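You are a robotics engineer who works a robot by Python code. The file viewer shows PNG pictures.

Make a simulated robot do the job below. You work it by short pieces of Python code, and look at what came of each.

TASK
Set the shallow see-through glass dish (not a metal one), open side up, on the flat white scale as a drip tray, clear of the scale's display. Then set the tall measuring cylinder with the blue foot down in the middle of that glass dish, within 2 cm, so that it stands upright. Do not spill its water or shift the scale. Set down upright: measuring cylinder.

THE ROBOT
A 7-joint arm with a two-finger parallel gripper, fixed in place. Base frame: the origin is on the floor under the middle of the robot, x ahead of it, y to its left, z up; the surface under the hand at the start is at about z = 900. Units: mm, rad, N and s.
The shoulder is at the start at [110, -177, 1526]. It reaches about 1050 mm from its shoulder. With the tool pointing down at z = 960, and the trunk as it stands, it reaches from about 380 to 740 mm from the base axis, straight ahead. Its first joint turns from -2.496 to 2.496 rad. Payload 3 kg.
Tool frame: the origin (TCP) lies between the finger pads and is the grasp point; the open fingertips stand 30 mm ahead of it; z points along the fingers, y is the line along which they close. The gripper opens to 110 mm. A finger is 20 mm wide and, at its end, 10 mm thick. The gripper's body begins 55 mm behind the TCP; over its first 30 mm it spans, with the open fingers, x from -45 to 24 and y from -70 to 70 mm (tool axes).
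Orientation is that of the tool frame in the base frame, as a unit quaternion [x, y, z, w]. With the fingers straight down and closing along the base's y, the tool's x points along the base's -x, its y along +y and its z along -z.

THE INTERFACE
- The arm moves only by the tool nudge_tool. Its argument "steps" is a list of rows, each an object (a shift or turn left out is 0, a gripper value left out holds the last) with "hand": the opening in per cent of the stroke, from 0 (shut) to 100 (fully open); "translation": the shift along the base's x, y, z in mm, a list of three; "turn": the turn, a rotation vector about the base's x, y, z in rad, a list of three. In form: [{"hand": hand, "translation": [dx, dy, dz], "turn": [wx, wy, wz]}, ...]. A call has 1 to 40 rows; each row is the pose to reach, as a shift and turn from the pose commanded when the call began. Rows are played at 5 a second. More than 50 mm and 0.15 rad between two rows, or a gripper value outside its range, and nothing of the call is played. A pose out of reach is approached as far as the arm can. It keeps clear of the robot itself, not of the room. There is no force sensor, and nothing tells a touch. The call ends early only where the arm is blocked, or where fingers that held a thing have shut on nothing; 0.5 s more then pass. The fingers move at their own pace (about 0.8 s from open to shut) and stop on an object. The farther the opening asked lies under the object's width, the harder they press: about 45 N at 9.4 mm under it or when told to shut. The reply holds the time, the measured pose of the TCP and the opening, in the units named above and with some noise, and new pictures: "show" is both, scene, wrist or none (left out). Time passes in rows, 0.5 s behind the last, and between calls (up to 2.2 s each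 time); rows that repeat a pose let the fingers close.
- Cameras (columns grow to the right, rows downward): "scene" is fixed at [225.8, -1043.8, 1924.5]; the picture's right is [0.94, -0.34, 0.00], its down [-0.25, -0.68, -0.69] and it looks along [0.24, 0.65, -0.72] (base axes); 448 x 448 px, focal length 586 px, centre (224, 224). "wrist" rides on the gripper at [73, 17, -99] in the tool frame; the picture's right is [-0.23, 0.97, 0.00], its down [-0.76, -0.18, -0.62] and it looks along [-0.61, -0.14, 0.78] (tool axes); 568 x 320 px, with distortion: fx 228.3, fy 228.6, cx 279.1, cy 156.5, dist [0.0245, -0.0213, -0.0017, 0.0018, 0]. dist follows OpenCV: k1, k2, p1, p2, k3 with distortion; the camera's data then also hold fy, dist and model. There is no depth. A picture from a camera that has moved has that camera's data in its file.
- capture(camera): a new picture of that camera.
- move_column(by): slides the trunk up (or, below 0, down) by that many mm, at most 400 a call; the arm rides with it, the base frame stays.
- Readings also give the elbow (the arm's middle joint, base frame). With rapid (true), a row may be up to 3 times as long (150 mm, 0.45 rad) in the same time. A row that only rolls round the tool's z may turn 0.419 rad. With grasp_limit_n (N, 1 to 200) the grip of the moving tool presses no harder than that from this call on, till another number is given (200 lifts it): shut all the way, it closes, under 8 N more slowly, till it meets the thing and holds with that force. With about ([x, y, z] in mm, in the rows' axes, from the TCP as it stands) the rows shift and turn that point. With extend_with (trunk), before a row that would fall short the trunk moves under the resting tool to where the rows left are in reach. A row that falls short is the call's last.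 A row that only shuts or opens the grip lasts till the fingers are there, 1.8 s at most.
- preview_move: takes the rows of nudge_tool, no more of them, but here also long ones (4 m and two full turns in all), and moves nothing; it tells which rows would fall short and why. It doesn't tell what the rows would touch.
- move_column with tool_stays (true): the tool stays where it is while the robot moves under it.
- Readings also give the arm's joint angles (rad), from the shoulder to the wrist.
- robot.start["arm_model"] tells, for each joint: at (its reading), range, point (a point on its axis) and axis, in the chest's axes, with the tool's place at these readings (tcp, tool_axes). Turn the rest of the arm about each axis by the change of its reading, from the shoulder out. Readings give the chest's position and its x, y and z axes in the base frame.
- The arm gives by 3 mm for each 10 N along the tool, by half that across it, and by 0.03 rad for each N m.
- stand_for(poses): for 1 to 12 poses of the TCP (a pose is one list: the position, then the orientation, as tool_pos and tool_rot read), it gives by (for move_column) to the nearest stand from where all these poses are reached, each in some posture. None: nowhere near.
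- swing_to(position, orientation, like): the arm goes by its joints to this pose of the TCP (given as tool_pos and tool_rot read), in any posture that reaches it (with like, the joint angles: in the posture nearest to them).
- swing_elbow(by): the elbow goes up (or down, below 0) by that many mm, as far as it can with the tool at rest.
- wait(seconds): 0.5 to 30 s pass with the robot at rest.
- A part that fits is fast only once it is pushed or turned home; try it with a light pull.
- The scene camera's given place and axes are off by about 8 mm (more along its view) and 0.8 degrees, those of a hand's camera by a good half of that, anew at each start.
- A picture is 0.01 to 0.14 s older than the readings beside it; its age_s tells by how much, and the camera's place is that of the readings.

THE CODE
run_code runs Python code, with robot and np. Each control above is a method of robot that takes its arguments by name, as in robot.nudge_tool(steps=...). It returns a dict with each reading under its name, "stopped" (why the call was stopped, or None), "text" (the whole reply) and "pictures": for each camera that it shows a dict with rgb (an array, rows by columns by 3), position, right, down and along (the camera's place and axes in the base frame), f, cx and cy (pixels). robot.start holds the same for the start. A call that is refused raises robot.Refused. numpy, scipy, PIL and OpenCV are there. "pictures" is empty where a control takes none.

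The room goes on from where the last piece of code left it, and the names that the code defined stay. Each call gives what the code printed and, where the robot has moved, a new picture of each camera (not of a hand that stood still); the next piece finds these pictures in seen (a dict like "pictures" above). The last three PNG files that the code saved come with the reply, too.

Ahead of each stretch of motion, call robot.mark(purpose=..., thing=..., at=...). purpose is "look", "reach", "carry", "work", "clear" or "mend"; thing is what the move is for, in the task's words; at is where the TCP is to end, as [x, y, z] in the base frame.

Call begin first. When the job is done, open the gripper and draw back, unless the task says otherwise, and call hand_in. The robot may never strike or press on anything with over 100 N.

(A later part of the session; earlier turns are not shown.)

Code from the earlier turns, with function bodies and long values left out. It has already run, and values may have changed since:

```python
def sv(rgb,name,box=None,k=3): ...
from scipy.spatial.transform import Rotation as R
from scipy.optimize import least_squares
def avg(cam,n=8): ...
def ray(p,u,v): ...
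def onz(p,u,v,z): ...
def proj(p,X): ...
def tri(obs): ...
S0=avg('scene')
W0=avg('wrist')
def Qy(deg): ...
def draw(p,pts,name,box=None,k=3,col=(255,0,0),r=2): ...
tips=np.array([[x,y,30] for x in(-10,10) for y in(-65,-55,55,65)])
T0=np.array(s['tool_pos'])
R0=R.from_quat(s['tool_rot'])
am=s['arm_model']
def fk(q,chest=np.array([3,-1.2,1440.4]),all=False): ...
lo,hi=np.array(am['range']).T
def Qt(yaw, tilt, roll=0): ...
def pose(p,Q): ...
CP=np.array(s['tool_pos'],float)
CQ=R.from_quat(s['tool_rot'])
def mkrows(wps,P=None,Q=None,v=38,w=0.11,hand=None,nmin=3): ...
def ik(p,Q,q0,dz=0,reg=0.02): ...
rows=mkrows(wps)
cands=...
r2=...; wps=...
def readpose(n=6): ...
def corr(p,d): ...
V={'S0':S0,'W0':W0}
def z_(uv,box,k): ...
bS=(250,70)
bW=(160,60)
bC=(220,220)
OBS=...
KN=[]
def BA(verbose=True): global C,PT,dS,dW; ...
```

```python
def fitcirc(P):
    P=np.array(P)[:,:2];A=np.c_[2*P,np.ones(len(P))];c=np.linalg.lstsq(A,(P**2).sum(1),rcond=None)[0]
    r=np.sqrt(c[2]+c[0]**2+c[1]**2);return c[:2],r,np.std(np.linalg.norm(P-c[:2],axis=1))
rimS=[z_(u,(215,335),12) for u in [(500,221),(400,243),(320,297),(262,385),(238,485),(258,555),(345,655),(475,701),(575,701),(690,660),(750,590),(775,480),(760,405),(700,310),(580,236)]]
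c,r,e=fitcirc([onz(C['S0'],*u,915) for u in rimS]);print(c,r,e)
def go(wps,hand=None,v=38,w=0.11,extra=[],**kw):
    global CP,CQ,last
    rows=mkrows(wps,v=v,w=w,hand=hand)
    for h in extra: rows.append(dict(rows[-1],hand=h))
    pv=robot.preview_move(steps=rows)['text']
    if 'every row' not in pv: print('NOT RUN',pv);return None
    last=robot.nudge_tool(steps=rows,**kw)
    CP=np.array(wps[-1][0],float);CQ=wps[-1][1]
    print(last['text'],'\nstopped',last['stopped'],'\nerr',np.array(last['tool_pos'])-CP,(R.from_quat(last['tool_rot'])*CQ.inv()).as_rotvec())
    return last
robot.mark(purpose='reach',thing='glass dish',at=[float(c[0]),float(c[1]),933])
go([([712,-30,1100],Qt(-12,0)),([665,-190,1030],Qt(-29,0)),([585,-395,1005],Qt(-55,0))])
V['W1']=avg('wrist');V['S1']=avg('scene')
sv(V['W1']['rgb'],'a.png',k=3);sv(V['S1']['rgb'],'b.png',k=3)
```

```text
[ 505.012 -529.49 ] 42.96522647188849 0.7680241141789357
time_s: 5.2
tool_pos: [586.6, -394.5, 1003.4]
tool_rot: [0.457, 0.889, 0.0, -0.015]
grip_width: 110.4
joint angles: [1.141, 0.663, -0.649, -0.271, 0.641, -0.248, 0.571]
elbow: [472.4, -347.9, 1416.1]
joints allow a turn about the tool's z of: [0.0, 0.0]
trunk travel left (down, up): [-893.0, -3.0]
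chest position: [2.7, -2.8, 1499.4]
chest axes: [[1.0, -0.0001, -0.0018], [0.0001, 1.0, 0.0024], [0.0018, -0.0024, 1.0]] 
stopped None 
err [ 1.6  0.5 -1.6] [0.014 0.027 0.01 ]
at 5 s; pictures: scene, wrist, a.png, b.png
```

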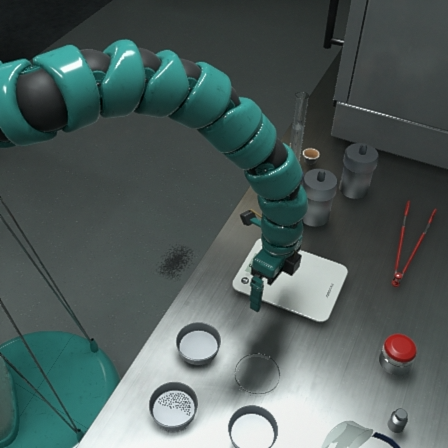

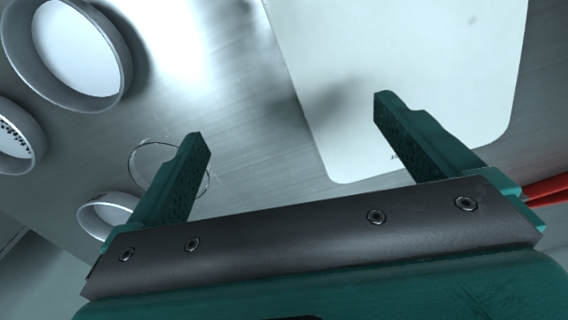

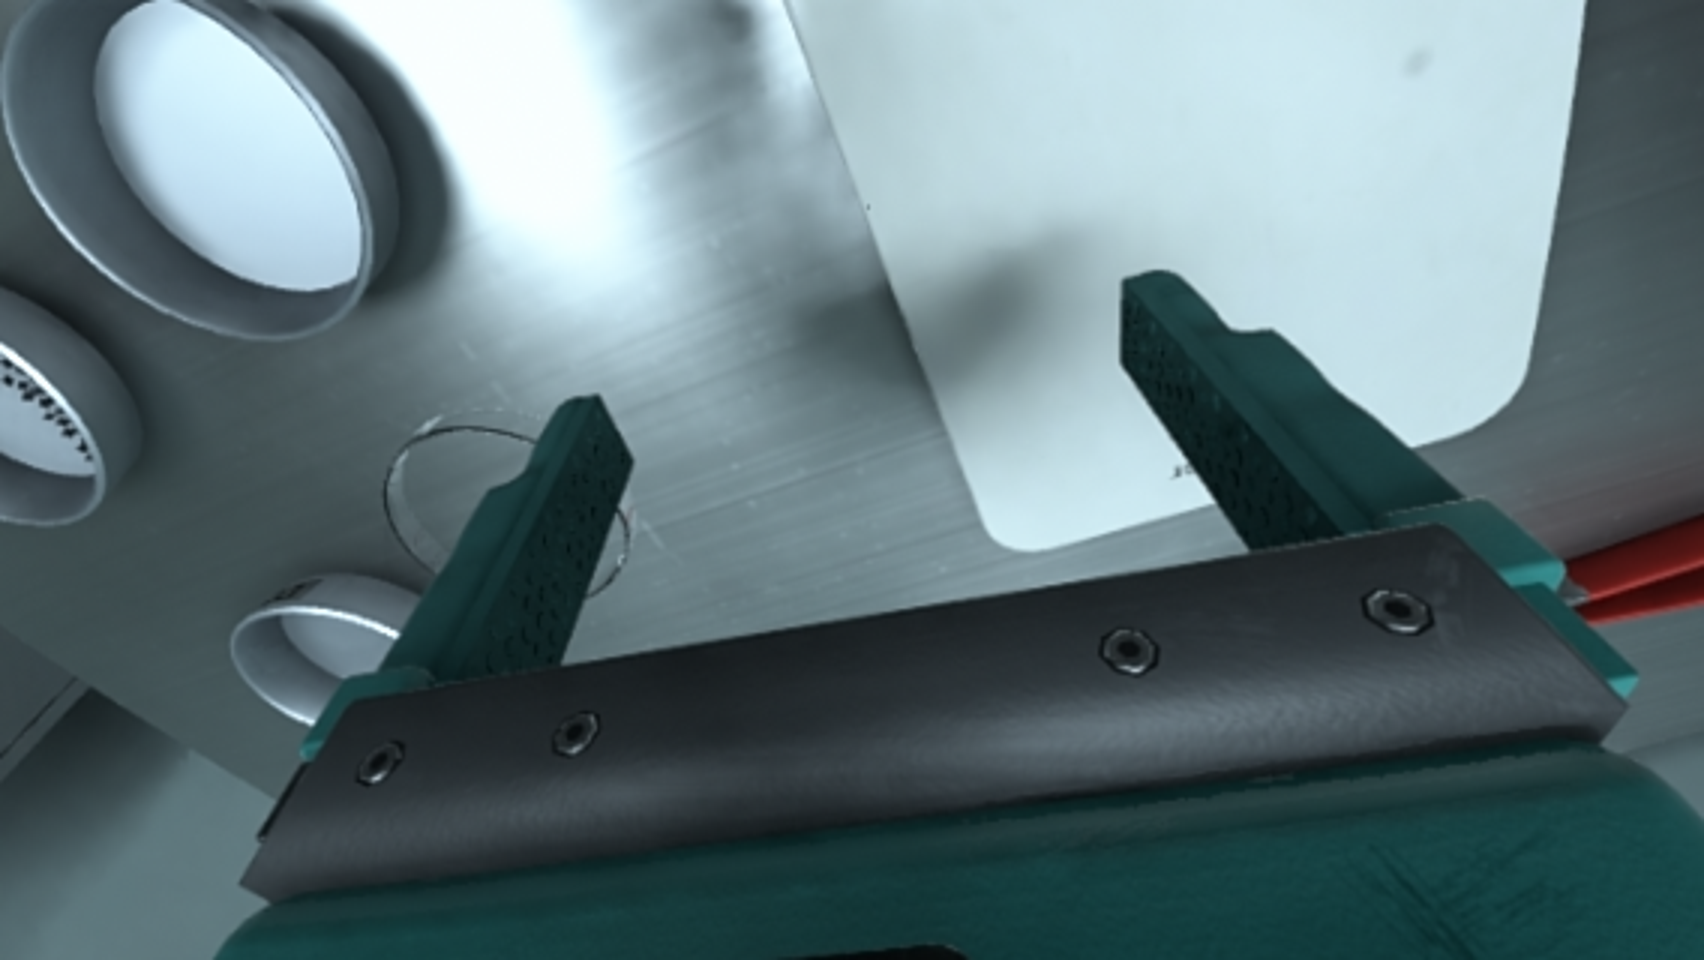

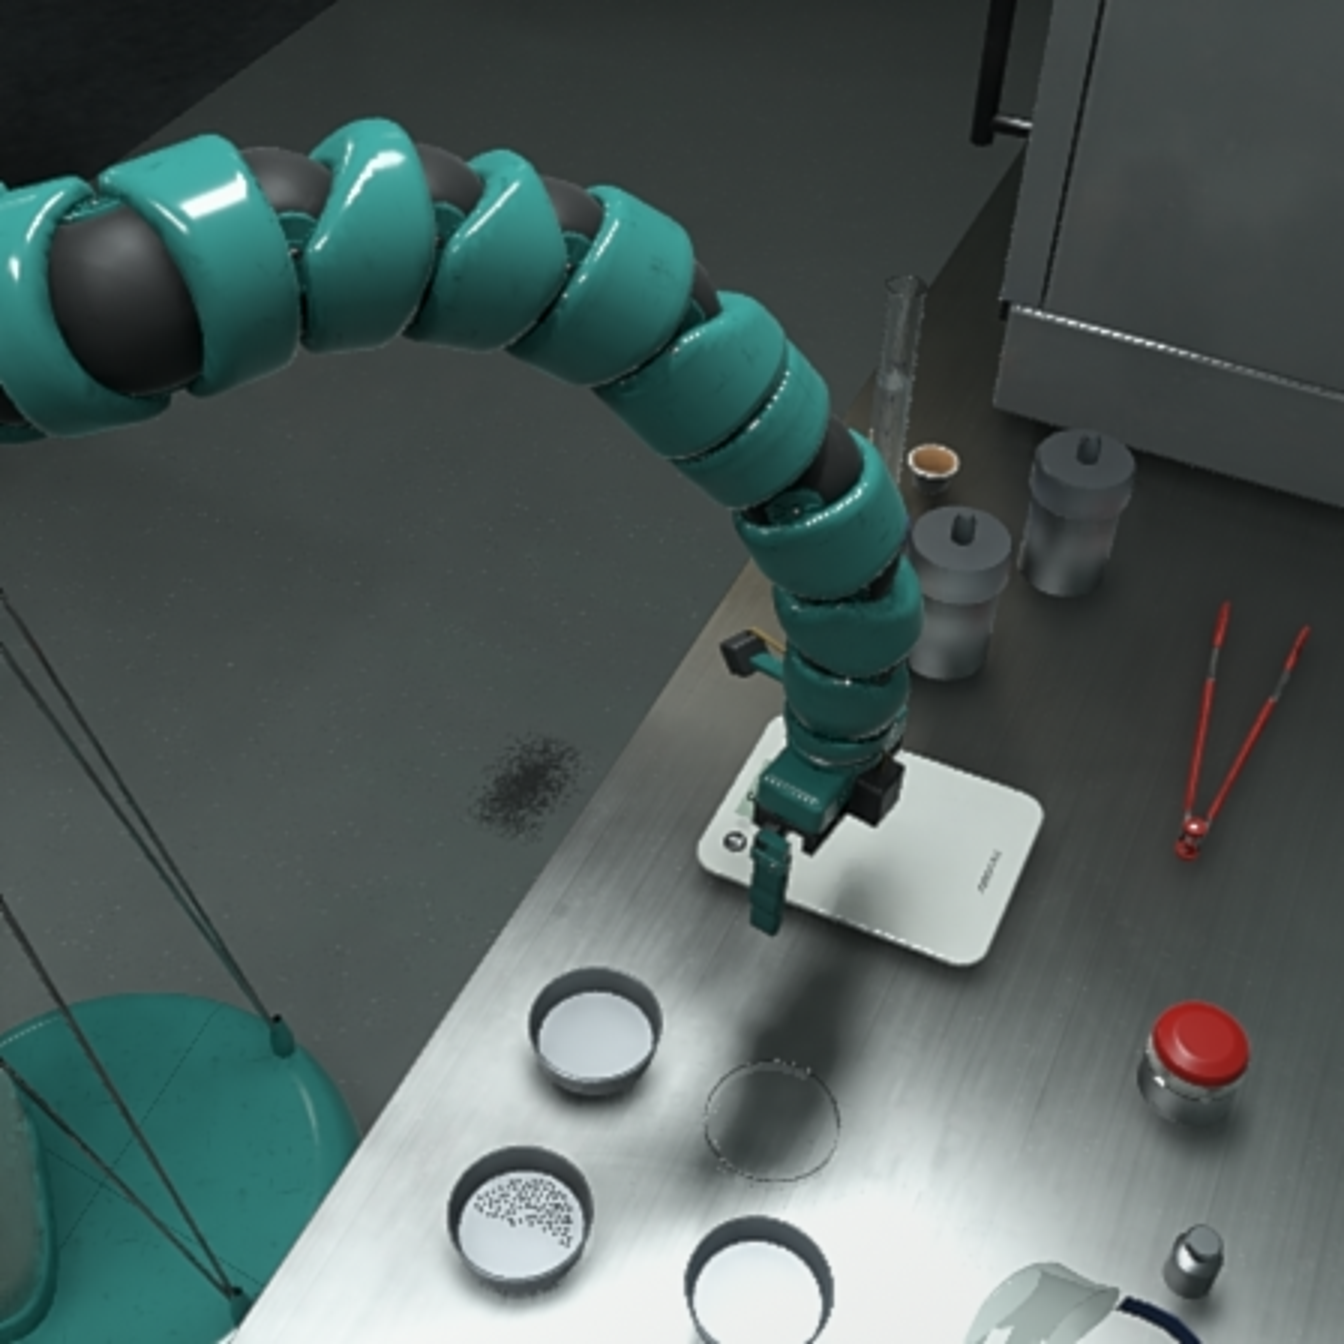

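```python
T1=np.array(last['tool_pos']);R1=R.from_quat(last['tool_rot'])
BA(False)
def circ(c,r,z,n=48):
    a=np.linspace(0,2*np.pi,n,endpoint=False);return np.c_[c[0]+r*np.cos(a),c[1]+r*np.sin(a),np.full(n,z)]
draw(C['W1'],np.r_[circ(c,r,915),[PT['spot']]],'a.png',(110,120,230,215),10)
draw(C['S1'],T1+R1.apply(tips),'b.png',(170,270,300,400),9,r=2)
print(proj(C['W1'],PT['spot'])*3)
print(V['W1']['position'],T1+R1.apply([73,17,-99]),R1.inv().apply(V['W1']['position']-T1),R0.inv().apply(V['W0']['position']-T0))
```

```text
[ 1.71  -0.191  3.207  0.001  0.013 -0.019] [-3.468 -0.574  1.155  0.006 -0.004  0.006] 6.179086020876159
[[1452.85    58.158]]
[ 559.2 -326.2 1102.9] [ 560.607 -326.612 1104.07 ] [ 74.122  16.112 -97.787] [ 74.598  17.5   -99.051]
at 5 s; pictures: a.png, b.png
```

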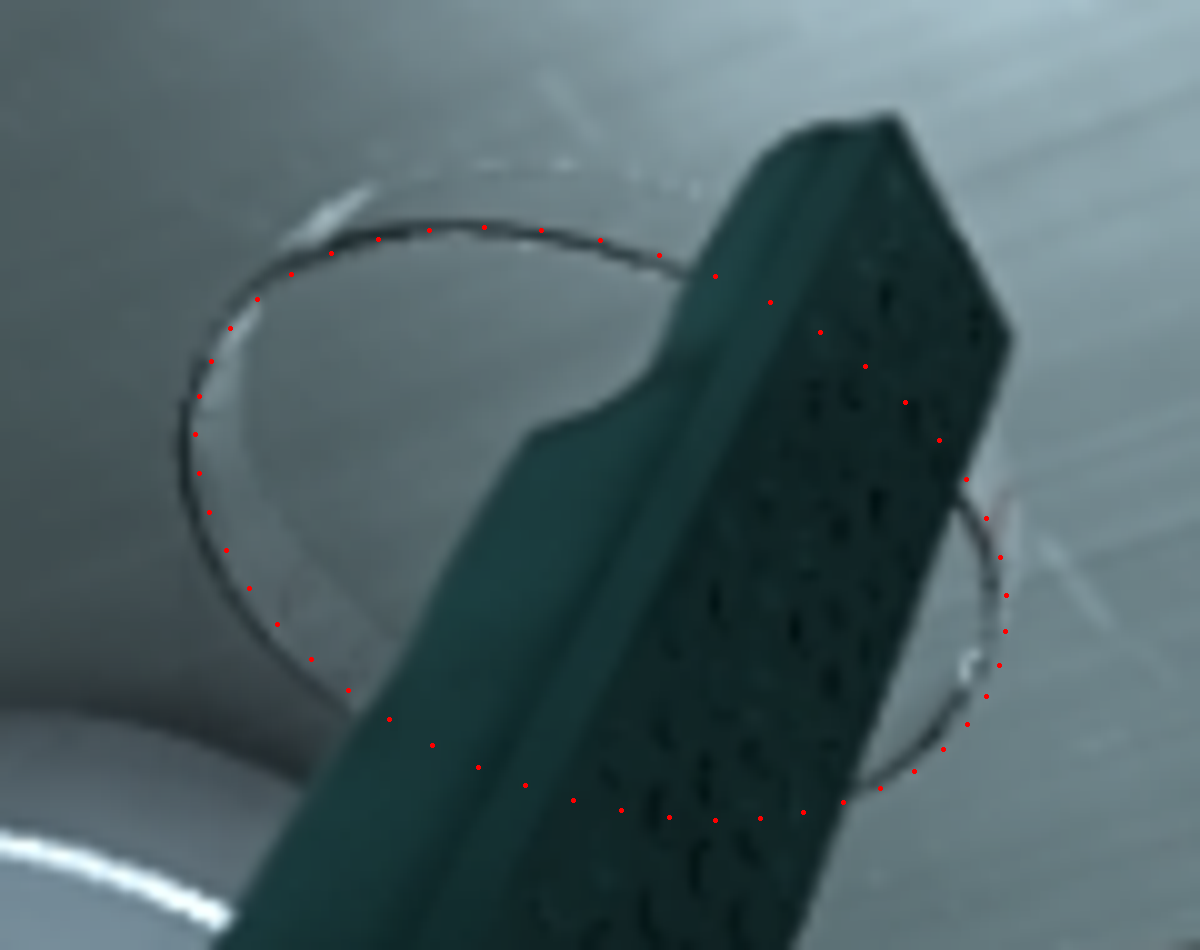

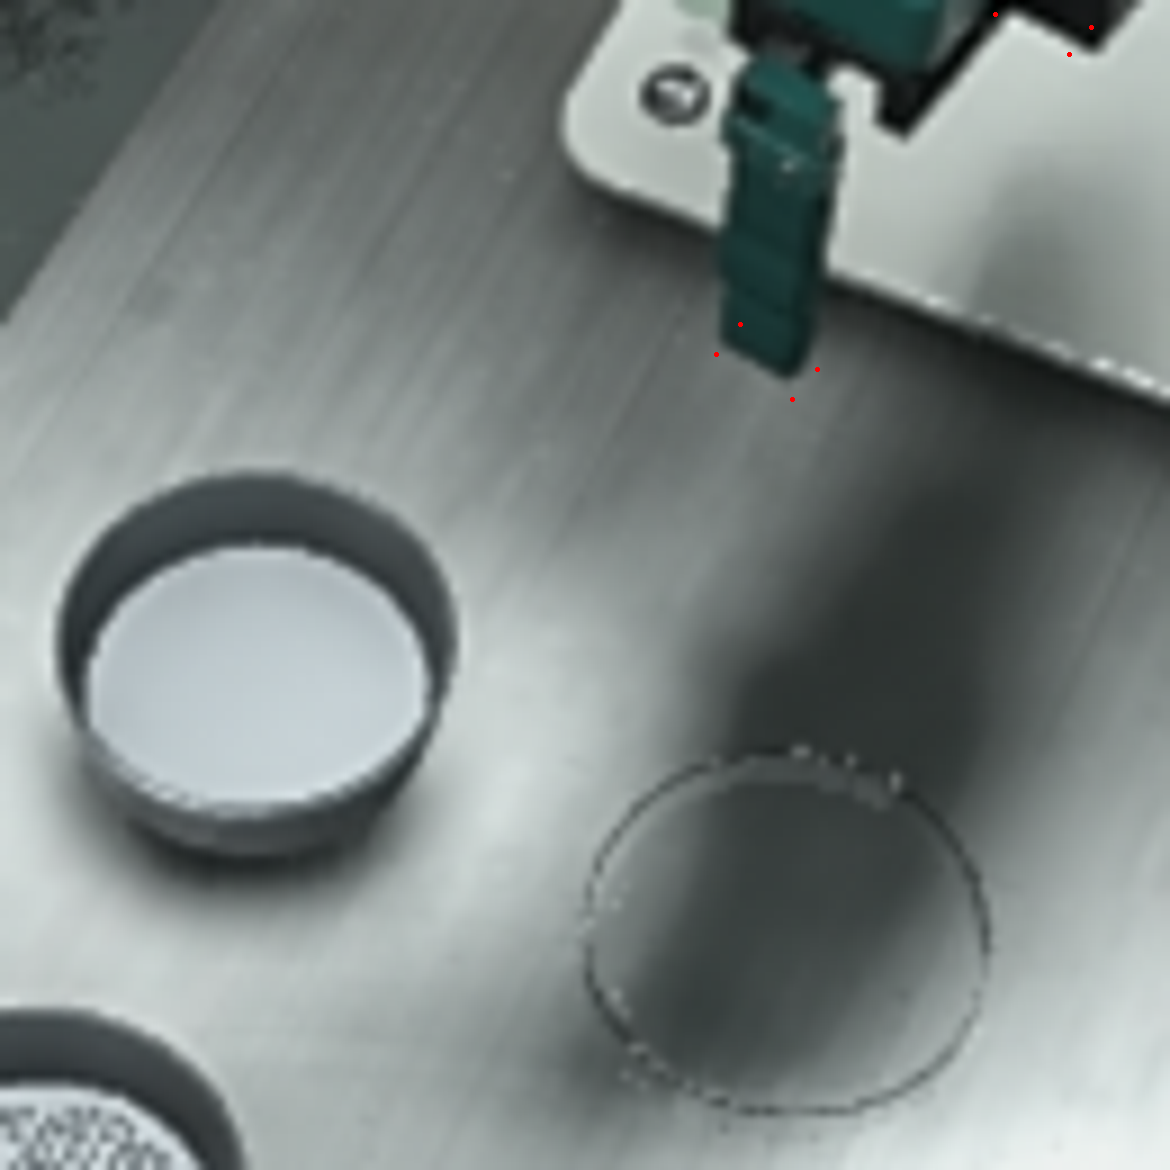

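```python
print(robot.preview_move(steps=mkrows([([503.5,-529,968],Qt(-75,0)),([503.5,-529,932],Qt(-75,0))]))['text'])
robot.mark(purpose='reach',thing='glass dish',at=[503.5,-529,933])
go([([525,-495,990],Qt(-71,0)),([503.5,-529,968],Qt(-75,0))])
T2=np.array(last['tool_pos']);R2=R.from_quat(last['tool_rot'])
V['W2']=avg('wrist');V['S2']=avg('scene');BA(False)
draw(C['W2'],circ((503.5,-529),43,915),'a.png',None,3)
draw(C['S2'],T2+R2.apply(tips),'b.png',(190,280,320,420),9,r=2)
```

```text
would fall short: row 1, 2, 3, 4, 5, 6 (row 1: joint 2, 3, 4 at its end (1 is at the shoulder); short by 11.0 mm and 0.052 rad; another posture of the arm reaches the last pose; with extend_with the robot looks for a place from which the rows are in reach)
NOT RUN would fall short: row 1, 2, 3, 4, 5, 6, 7 (row 1: joint 2, 3, 4 at its end (1 is at the shoulder); short by 10.0 mm and 0.052 rad; another posture of the arm reaches the last pose; with extend_with the robot looks for a place from which the rows are in reach)
[ 1.71  -0.191  3.207  0.001  0.013 -0.019] [-3.468 -0.574  1.155  0.006 -0.004  0.006] 6.179086020876159
at 5 s; pictures: scene, wrist, a.png, b.png
```

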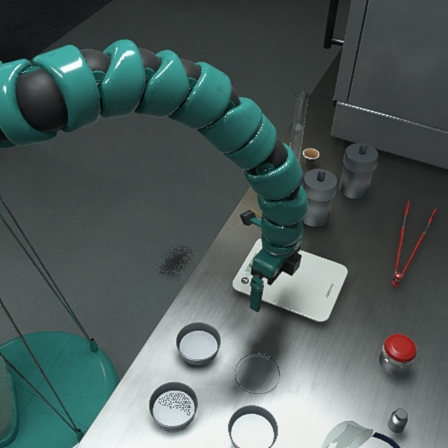

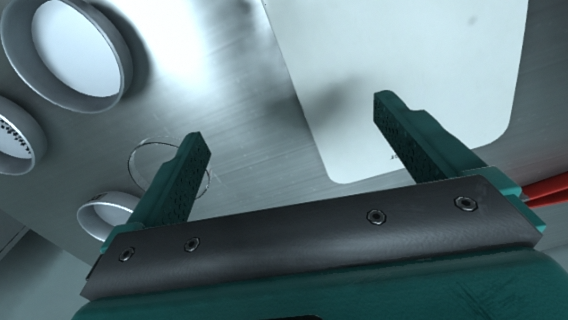

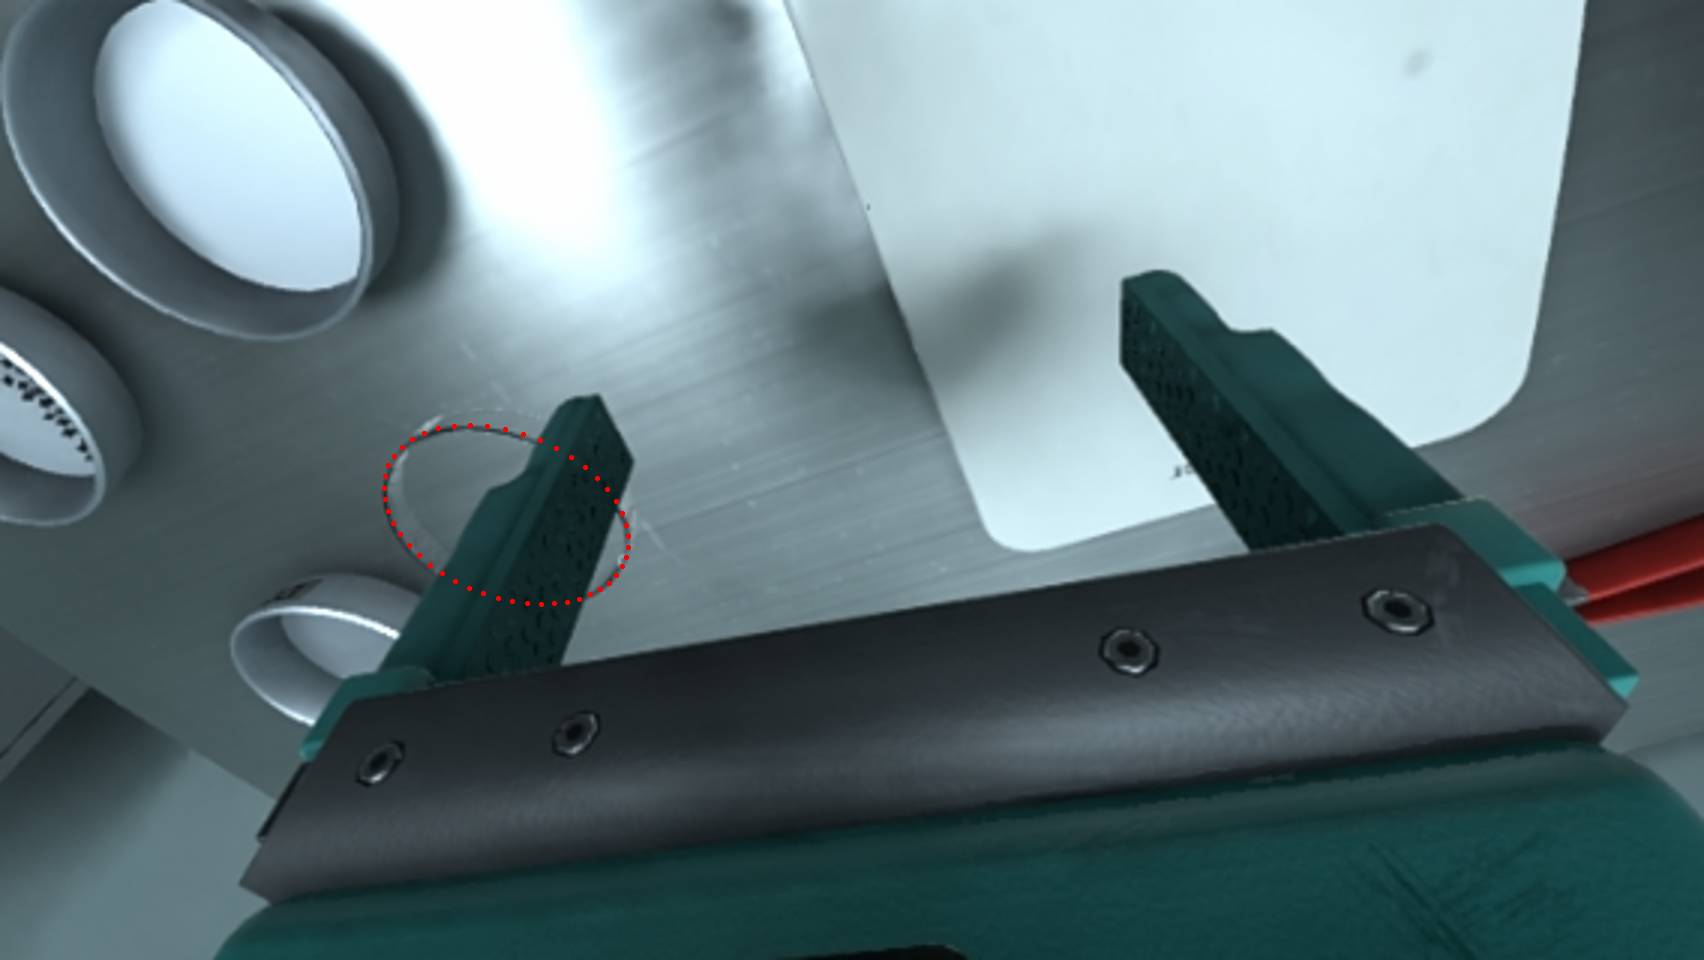

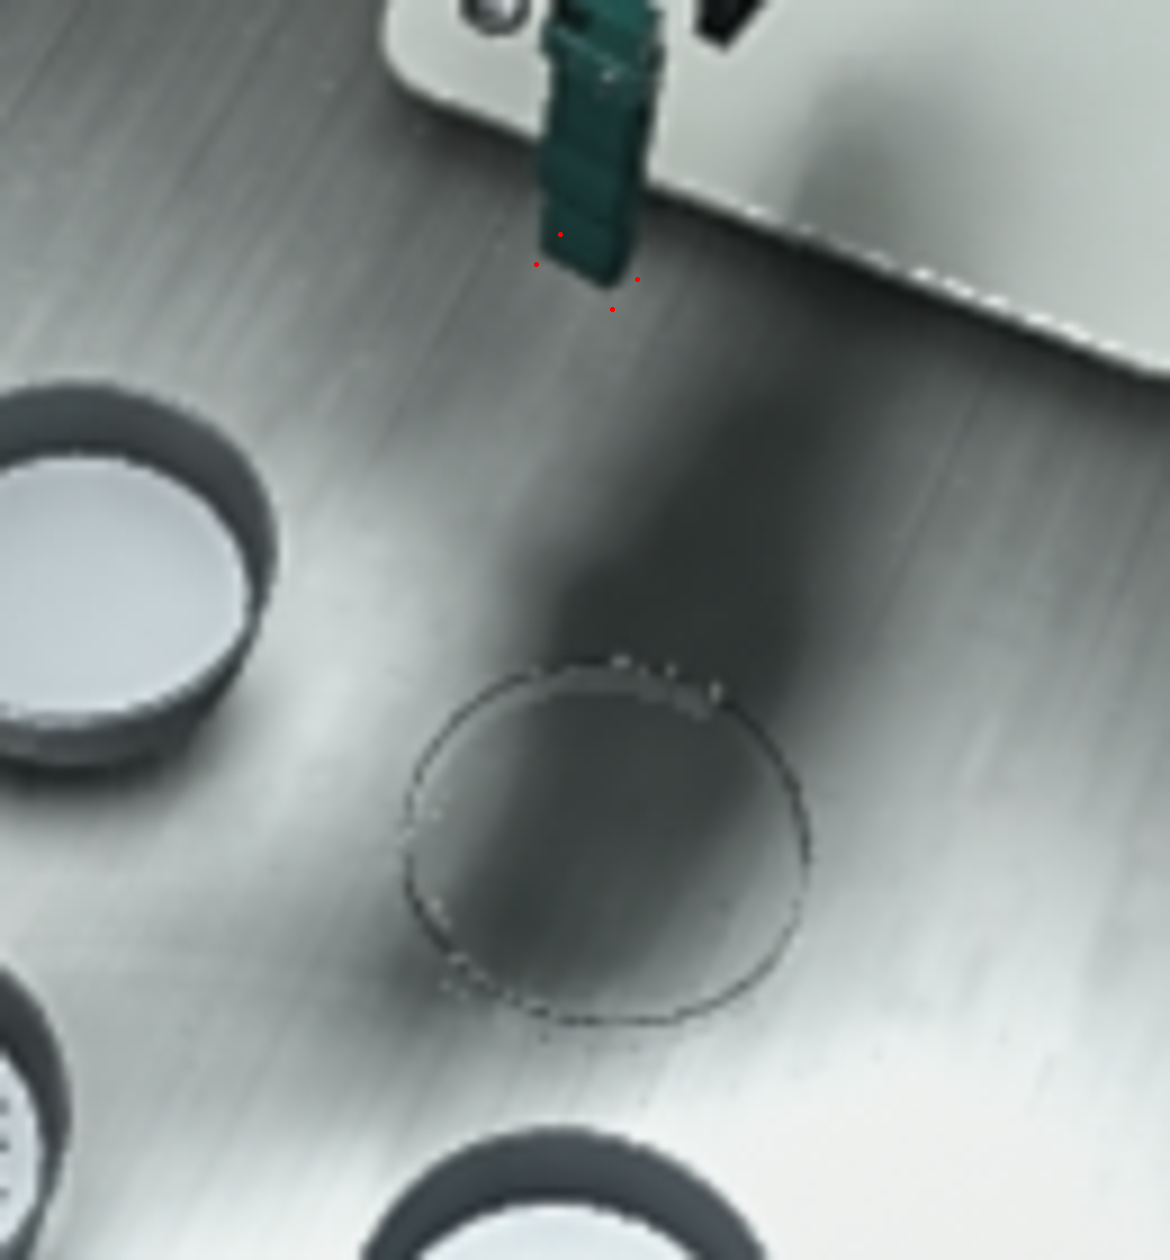

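```python
del V['W2'],V['S2']
q1=np.array(last['joint angles'])
X,Rq=fk(q1,np.array(last['chest position']));print(X,T1,(Rq*R1.inv()).as_rotvec())
from scipy.optimize import minimize
mult=np.linalg.norm(am['axis'],axis=1)
def best(p,Q,qi,dz):
    ch=np.array([3,-1.2,1440.4+dz]);p=np.array(p,float)
    q,e=ik(p,Q,qi,dz)
    def eq(x):
        X,Rq=fk(x[:7],ch);return np.r_[(X-p)/300,(Rq*Q.inv()).as_rotvec()]
    o=minimize(lambda x:-x[7],np.r_[q,0],method='SLSQP',constraints=[{'type':'eq','fun':eq},{'type':'ineq','fun':lambda x:np.r_[(x[:7]-lo)*mult-x[7],(hi-x[:7])*mult-x[7]]}],options={'maxiter':80})
    return o.x[:7],o.x[7],np.linalg.norm(eq(o.x))
for p,Q in [([585,-395,1005],Qt(-55,0)),([503.5,-529,968],Qt(-75,0)),([503.5,-529,932],Qt(-75,0)),([670,-355,975],Qt(-50,0)),([670,-355,950],Qt(-50,0))]:
    for dz in [57,0]:
        q,m,e=best(p,Q,q1,dz);print(p,dz,q,round(m,3),round(e,4),fk(q,np.array([3,-1.2,1440.4+dz]),True)[3])
```

```text
[ 522.305 -340.621 1087.045] [ 586.6 -394.5 1003.4] [-0.003 -0.    -0.002]
[585, -395, 1005] 57 [ 0.992  0.518 -0.436 -0.192 -0.018 -0.264  0.853] 0.384 0.0 [ 503.92  -386.352 1412.04 ]
[585, -395, 1005] 0 [ 1.102  0.579 -0.528 -0.192  0.186 -0.299  0.791] 0.2 0.0 [ 483.627 -377.767 1402.574]
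[503.5, -529, 968] 57 [ 1.238  0.48  -0.383 -0.174 -0.13  -0.262  0.924] 0.491 0.0 [ 429.119 -498.915 1375.534]
[503.5, -529, 968] 0 [ 1.326  0.536 -0.464 -0.188  0.039 -0.281  0.883] 0.329 0.0 [ 419.45  -490.974 1370.602]
[503.5, -529, 932] 57 [ 1.2    0.445 -0.342 -0.153 -0.212 -0.262  0.93 ] 0.573 0.0 [ 429.098 -499.416 1339.595]
[503.5, -529, 932] 0 [ 1.266  0.5   -0.41  -0.182 -0.073 -0.267  0.912] 0.437 0.0 [ 427.003 -497.013 1338.504]
[670, -355, 975] 57 [ 0.794  0.456 -0.343 -0.085 -0.146 -0.36   0.824] 0.571 0.0 [ 531.979 -348.284 1350.292]
[670, -355, 975] 0 [ 0.882  0.506 -0.418 -0.103 -0.044 -0.375  0.845] 0.42 0.0 [ 523.97  -350.989 1343.952]
[670, -355, 950] 57 [ 0.755  0.433 -0.309 -0.069 -0.178 -0.36   0.803] 0.639 0.0 [ 532.385 -345.402 1325.47 ]
[670, -355, 950] 0 [ 0.843  0.484 -0.386 -0.098 -0.093 -0.366  0.839] 0.486 0.0 [ 528.615 -350.325 1322.732]
at 5 s; pictures: none, as the robot has not moved
```

```python
AX=np.array(am['axis'])/mult[:,None];PP=np.array(am['point']);AT=np.array(am['at'])
# direction of the arm behind each group
d=AX[0].copy();dirs=[]
for i in range(7):
    d=R.from_rotvec(AX[i]*AT[i]*round(mult[i])).apply(d);dirs.append(d)
print(np.array(dirs))
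H=[]
for i in range(7):
    n=int(round(mult[i]));pts=[PP[i]]
    for k in range(1,n): pts.append(pts[-1]-65*R.from_rotvec(-AX[i]*AT[i]*k).apply(dirs[i]))
    for p in pts[::-1]: H.append((i,p))
print([round(float(np.linalg.norm(H[k+1][1]-H[k][1])),1) for k in range(len(H)-1)])
TA=np.array(am['tool_axes']).T
def fk(q,chest=np.array([3,-1.2,1440.4]),all=False):
    Rm=np.eye(3);t=np.zeros(3);P=[]
    rr=R.from_rotvec(AX*(np.array(q)-AT)[:,None]).as_matrix()
    for i,p in H:
        P.append(Rm@p+t+chest);r=rr[i];t=t+Rm@(p-r@p);Rm=Rm@r
    X=Rm@np.array(am['tcp'])+t+chest
    if all: return np.array(P+[X])
    return X,R.from_matrix(Rm@TA)
X,Rq=fk(q1,np.array(last['chest position']));print(X,T1,(Rq*R1.inv()).as_rotvec(),fk(q1,np.array(last['chest position']),True)[9],last['elbow'])
for p,Q in [([585,-395,1005],Qt(-55,0)),([503.5,-529,968],Qt(-75,0)),([503.5,-529,932],Qt(-75,0)),([670,-355,975],Qt(-50,0)),([670,-355,950],Qt(-50,0))]:
    for dz in [57,0]:
      for qi in [q1,np.array([.6,.3,0,-.1,0,-.3,0]),np.array([.6,.6,0,-.29,0,-.3,0]),np.array([.6,0.,0,.3,0,-.5,0])]:
        q,m,e=best(p,Q,qi,dz);print(p,dz,q,round(m,3),round(e,4),fk(q,np.array([3,-1.2,1440.4+dz]),True)[9].round())
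```

```text
[[ 0.002 -0.001 -1.   ]
 [ 0.987 -0.045  0.153]
 [ 0.887  0.442  0.134]
 [ 0.887  0.442  0.13 ]
 [ 0.887  0.442  0.13 ]
 [ 0.003 -0.001 -1.   ]
 [ 0.003 -0.001 -1.   ]]
[85.2, 65.0, 65.0, 65.3, 65.0, 65.6, 65.0, 65.0, 65.0, 65.2, 59.3, 65.0, 65.0, 60.0]
[ 583.818 -393.597 1006.234] [ 586.6 -394.5 1003.4] [-0.003 -0.    -0.002] [ 472.943 -349.456 1416.677] [472.4, -347.9, 1416.1]
[585, -395, 1005] 57 [ 1.151  0.672 -0.668 -0.277  0.705 -0.235  0.545] -0.079 0.0 [ 471. -345. 1416.]
[585, -395, 1005] 57 [ 1.004  0.154 -0.559  0.325 -1.02  -0.635  0.213] 0.138 0.0 [ 425. -247. 1231.]
[585, -395, 1005] 57 [-0.292  0.672  0.668 -0.277 -0.705 -0.235  0.516] -0.079 0.0 [ 472. -341. 1416.]
[585, -395, 1005] 57 [ 1.004  0.154 -0.559  0.325 -1.02  -0.635  0.213] 0.138 0.0 [ 425. -247. 1231.]
[585, -395, 1005] 0 [ 1.289  0.775 -0.822 -0.238  1.058 -0.3    0.504] -0.387 0.0 [ 447. -328. 1393.]
[585, -395, 1005] 0 [ 0.993  0.173 -0.616  0.344 -1.14  -0.673  0.168] 0.024 0.0 [ 433. -241. 1212.]
[585, -395, 1005] 0 [-0.43   0.774  0.821 -0.238 -1.058 -0.3    0.557] -0.386 0.0 [ 444. -335. 1393.]
[585, -395, 1005] 0 [ 0.993  0.173 -0.616  0.344 -1.14  -0.673  0.168] 0.024 0.0 [ 433. -241. 1212.]
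[503.5, -529, 968] 57 [ 1.407  0.608 -0.571 -0.264  0.38  -0.22   0.726] 0.114 0.0 [ 405. -464. 1384.]
[503.5, -529, 968] 57 [ 0.051  0.608  0.571 -0.264 -0.383 -0.22   0.436] 0.114 0.0 [ 428. -439. 1384.]
[503.5, -529, 968] 57 [ 0.051  0.608  0.571 -0.264 -0.383 -0.22   0.436] 0.114 0.0 [ 428. -439. 1384.]
[503.5, -529, 968] 57 [ 0.132  0.155  0.517  0.296  0.912 -0.606  0.835] 0.224 0.0 [ 309. -429. 1209.]
[503.5, -529, 968] 0 [ 1.488  0.695 -0.702 -0.264  0.769 -0.257  0.594] -0.148 0.0 [ 401. -440. 1372.]
[503.5, -529, 968] 0 [ 0.144  0.165  0.578  0.323  1.041 -0.647  0.893] 0.101 0.0 [ 304. -441. 1188.]
[503.5, -529, 968] 0 [-0.03   0.695  0.702 -0.264 -0.771 -0.257  0.567] -0.147 0.0 [ 404. -438. 1372.]
[503.5, -529, 968] 0 [ 0.144  0.165  0.578  0.323  1.041 -0.647  0.893] 0.101 0.0 [ 304. -441. 1188.]
[503.5, -529, 932] 57 [ 1.401  0.553 -0.515 -0.24   0.121 -0.221  0.839] 0.227 0.0 [ 398. -475. 1347.]
[503.5, -529, 932] 57 [ 0.058  0.553  0.514 -0.24  -0.124 -0.221  0.322] 0.228 0.0 [ 438. -430. 1347.]
[503.5, -529, 932] 57 [ 0.058  0.553  0.514 -0.24  -0.124 -0.221  0.322] 0.228 0.0 [ 438. -430. 1347.]
[503.5, -529, 932] 57 [ 0.129  0.156  0.473  0.272  0.823 -0.577  0.789] 0.31 0.0 [ 315. -421. 1188.]
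[503.5, -529, 932] 0 [ 1.433  0.638 -0.617 -0.268  0.525 -0.23   0.671] 0.022 0.0 [ 405. -456. 1345.]
[503.5, -529, 932] 0 [ 0.026  0.638  0.617 -0.268 -0.527 -0.23   0.491] 0.022 0.0 [ 420. -439. 1345.]
[503.5, -529, 932] 0 [ 0.026  0.638  0.617 -0.268 -0.527 -0.23   0.491] 0.022 0.0 [ 420. -439. 1345.]
[503.5, -529, 932] 0 [ 0.137  0.157  0.54   0.307  0.961 -0.622  0.859] 0.177 0.0 [ 307. -434. 1165.]
[670, -355, 975] 57 [ 0.945  0.525 -0.447 -0.151  0.004 -0.324  0.82 ] 0.362 0.0 [ 508. -346. 1354.]
[670, -355, 975] 57 [ 0.966  0.27  -0.457  0.169 -0.583 -0.566  0.577] 0.344 0.0 [ 462. -292. 1237.]
[670, -355, 975] 57 [ 0.945  0.525 -0.447 -0.151  0.004 -0.324  0.82 ] 0.362 0.0 [ 508. -346. 1354.]
[670, -355, 975] 57 [ 0.966  0.27  -0.457  0.169 -0.583 -0.566  0.577] 0.344 0.0 [ 462. -292. 1237.]
[670, -355, 975] 0 [ 1.036  0.586 -0.539 -0.162  0.193 -0.341  0.804] 0.18 0.0 [ 501. -343. 1346.]
[670, -355, 975] 0 [ 1.025  0.27  -0.531  0.195 -0.677 -0.616  0.548] 0.194 0.0 [ 463. -285. 1211.]
[670, -355, 975] 0 [ 1.036  0.586 -0.539 -0.162  0.193 -0.341  0.804] 0.18 0.0 [ 501. -343. 1346.]
[670, -355, 975] 0 [ 1.025  0.27  -0.531  0.195 -0.677 -0.616  0.548] 0.194 0.0 [ 463. -285. 1211.]
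[670, -355, 950] 57 [ 0.902  0.497 -0.405 -0.138 -0.071 -0.322  0.818] 0.447 0.0 [ 508. -346. 1329.]
[670, -355, 950] 57 [ 0.931  0.275 -0.418  0.152 -0.528 -0.541  0.597] 0.42 0.0 [ 463. -296. 1225.]
[670, -355, 950] 57 [ 0.902  0.497 -0.405 -0.138 -0.071 -0.322  0.818] 0.447 0.0 [ 508. -346. 1329.]
[670, -355, 950] 57 [ 0.931  0.275 -0.418  0.152 -0.528 -0.541  0.597] 0.42 0.0 [ 463. -296. 1225.]
[670, -355, 950] 0 [ 0.996  0.56  -0.499 -0.16   0.109 -0.331  0.812] 0.258 0.0 [ 505. -345. 1326.]
[670, -355, 950] 0 [ 1.002  0.268 -0.5    0.186 -0.642 -0.595  0.557] 0.256 0.0 [ 462. -287. 1196.]
[670, -355, 950] 0 [ 0.996  0.56  -0.499 -0.16   0.109 -0.331  0.812] 0.258 0.0 [ 505. -345. 1326.]
[670, -355, 950] 0 [ 1.002  0.268 -0.5    0.186 -0.642 -0.595  0.557] 0.256 0.0 [ 462. -287. 1196.]
at 5 s; pictures: none, as the robot has not moved
```

```python
qa=np.array([.7,.56,-.5,-.2,.1,-.27,.8])
rs=[500,528,560,590,620,650,680]
print('    ',rs)
for z in [1100,1050,1020,1000,985,970,950]:
    print(z,[round(float(best([109+r,-177,z],Qt(-30,0),qa,57)[1]),2) for r in rs])
for wps in [[([580,-440,988],Qt(-61,0)),([503.5,-529,968],Qt(-75,0))],[([575,-450,985],Qt(-62,0)),([503.5,-529,965],Qt(-75,0))],[([588,-430,985],Qt(-59,0)),([503.5,-529,965],Qt(-75,0))]]:
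    print(robot.preview_move(steps=mkrows(wps+[([503.5,-529,932],Qt(-75,0))]))['text'])
```

```text
[500, 528, 560, 590, 620, 650, 680]
1100 [-0.63, -0.46, -0.22, 0.0, 0.2, 0.43, 0.46]
1050 [-0.5, -0.28, -0.05, 0.13, 0.32, 0.55, -75865723335.97]
1020 [-0.29, -0.13, 0.06, 0.23, 0.4, 0.6, -7069321969869.2]
1000 [-0.17, -0.03, 0.13, 0.29, 0.46, 0.63, -1505337546991.23]
985 [-0.1, 0.04, 0.19, 0.34, 0.5, 0.65, -1069097967665.23]
970 [-0.05, 0.1, 0.25, 0.39, 0.56, 0.68, -1044630788987.86]
950 [0.02, 0.17, 0.32, 0.45, 0.63, -397362669871.85, -2283832853039.45]
would fall short: row 1 (row 1: joint 2, 3, 4 at its end (1 is at the shoulder); short by 10.0 mm and 0.052 rad; another posture of the arm reaches the last pose; with extend_with the robot looks for a place from which the rows are in reach)
would fall short: row 1 (row 1: joint 2, 3, 4 at its end (1 is at the shoulder); short by 10.0 mm and 0.035 rad; another posture of the arm reaches the last pose; with extend_with the robot looks for a place from which the rows are in reach)
would fall short: row 1 (row 1: joint 2, 3, 4 at its end (1 is at the shoulder); short by 10.0 mm and 0.035 rad; another posture of the arm reaches the last pose; with extend_with the robot looks for a place from which the rows are in reach)
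at 5 s; pictures: scene, wrist
```

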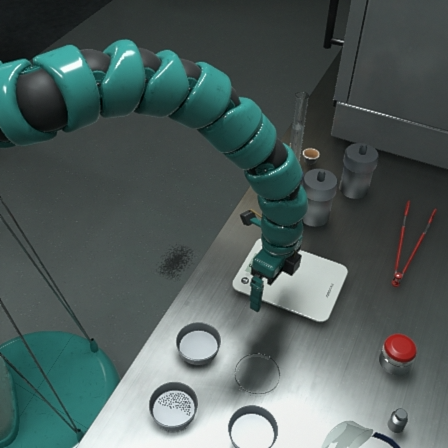

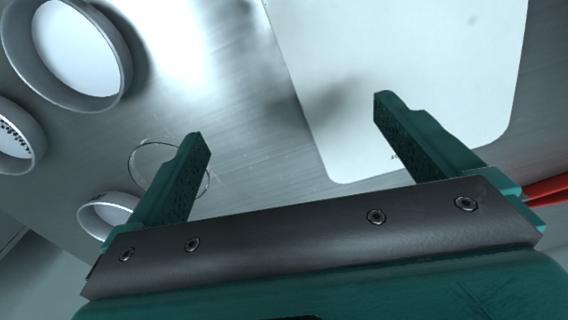

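```python
def go(wps,hand=None,v=38,w=0.11,extra=[],skip=0,**kw):
    global CP,CQ,last
    rows=mkrows(wps,v=v,w=w,hand=hand)[skip:]
    for h in extra: rows.append(dict(rows[-1],hand=h))
    pv=robot.preview_move(steps=rows)['text']
    if 'every row' not in pv: raise RuntimeError('NOT RUN '+pv)
    last=robot.nudge_tool(steps=rows,**kw)
    CP=np.array(wps[-1][0],float);CQ=wps[-1][1]
    print(last['text'],'\nstopped',last['stopped'],'\nerr',np.array(last['tool_pos'])-CP,(R.from_quat(last['tool_rot'])*CQ.inv()).as_rotvec())
    return last
go([([580,-443,986],Qt(-61,0)),([503.5,-529,965],Qt(-75,0))],skip=1)
T2=np.array(last['tool_pos']);R2=R.from_quat(last['tool_rot'])
V['W2']=avg('wrist');V['S2']=avg('scene');BA(False)
draw(C['W2'],circ((503.5,-529),43,915),'a.png',None,3)
draw(C['S2'],T2+R2.apply(tips),'b.png',(190,280,320,420),9,r=2)
```

```text
Traceback (most recent call last):
  File "code16", line 12, in <module>
    go([([580,-443,986],Qt(-61,0)),([503.5,-529,965],Qt(-75,0))],skip=1)
    ~~^^^^^^^^^^^^^^^^^^^^^^^^^^^^^^^^^^^^^^^^^^^^^^^^^^^^^^^^^^^^^^^^^^
  File "code16", line 7, in go
    if 'every row' not in pv: raise RuntimeError('NOT RUN '+pv)
                              ^^^^^^^^^^^^^^^^^^^^^^^^^^^^^^^^^
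RuntimeError: NOT RUN would fall short: row 1 (row 1: joint 2, 3, 4 at its end (1 is at the shoulder); short by 34.0 mm and 0.087 rad; another posture of the arm reaches the last pose; with extend_with the robot looks for a place from which the rows are in reach)
at 5 s; pictures: scene, wrist
```

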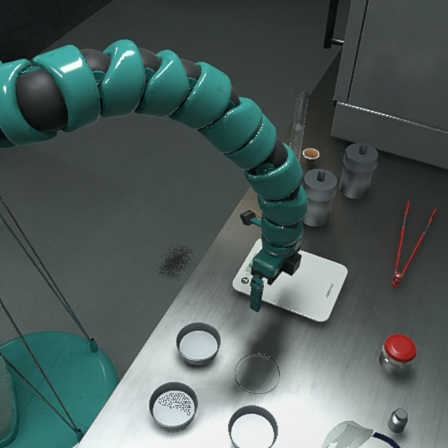

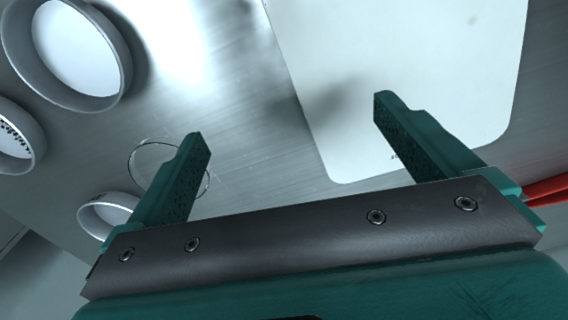

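```python
for dp,Q in [([0,0,0],CQ),([0,0,-15],CQ),([10,-15,-10],Qt(-56,0)),([0,-10,-5],Qt(-56,-3)),([0,-10,-5],Qt(-56,-6)),([0,-3,-2],Qt(-55,-3)),([0,0,0],Qt(-55,-3)),([20,-10,-10],Qt(-55,-4))]:
    r=[{'translation':dp,'turn':list((Q*CQ.inv()).as_rotvec())}]
    print(dp,robot.preview_move(steps=r)['text'])
```

```text
[0, 0, 0] every row is in reach
[0, 0, -15] would fall short: row 1 (row 1: joint 2, 3, 4 at its end (1 is at the shoulder); short by 14.0 mm and 0.035 rad; another posture of the arm reaches the last pose; with extend_with the robot looks for a place from which the rows are in reach)
[10, -15, -10] every row is in reach
[0, -10, -5] every row is in reach
[0, -10, -5] every row is in reach
[0, -3, -2] every row is in reach
[0, 0, 0] every row is in reach
[20, -10, -10] every row is in reach
at 5 s; pictures: scene, wrist
```

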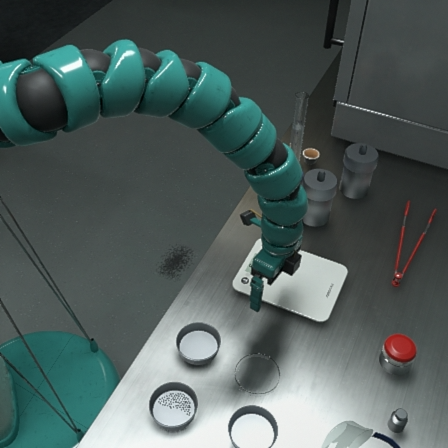

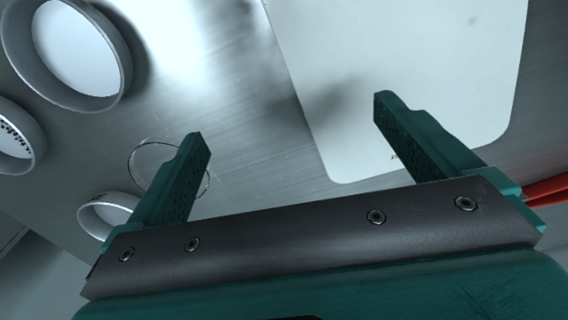

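```python
go([([585,-405,1000],Qt(-56,-2.5)),([572,-452,985],Qt(-62,-2)),([503.5,-529,965],Qt(-75,0))])
T2=np.array(last['tool_pos']);R2=R.from_quat(last['tool_rot'])
V['W2']=avg('wrist');V['S2']=avg('scene');BA(False)
draw(C['W2'],circ((503.5,-529),43,915),'a.png',None,3)
draw(C['S2'],T2+R2.apply(tips),'b.png',(190,280,320,420),9,r=2)
```

```text
time_s: 7.8
tool_pos: [503.2, -527.9, 968.8]
tool_rot: [0.609, 0.793, -0.001, -0.002]
grip_width: 110.4
joint angles: [1.407, 0.616, -0.585, -0.271, 0.421, -0.215, 0.717]
elbow: [407.7, -457.1, 1386.4]
joints allow a turn about the tool's z of: [2.269, -3.84]
trunk travel left (down, up): [-893.0, -3.0]
chest position: [1.9, -5.2, 1501.4]
chest axes: [[1.0, 0.0, -0.0015], [0.0, 1.0, 0.0029], [0.0015, -0.0029, 1.0]] 
stopped None 
err [-0.3  1.1  3.8] [ 0.001  0.004 -0.001]
[ 1.71  -0.191  3.207  0.001  0.013 -0.019] [-3.468 -0.574  1.155  0.006 -0.004  0.006] 6.179086020876159
at 8 s; pictures: scene, wrist, a.png, b.png
```

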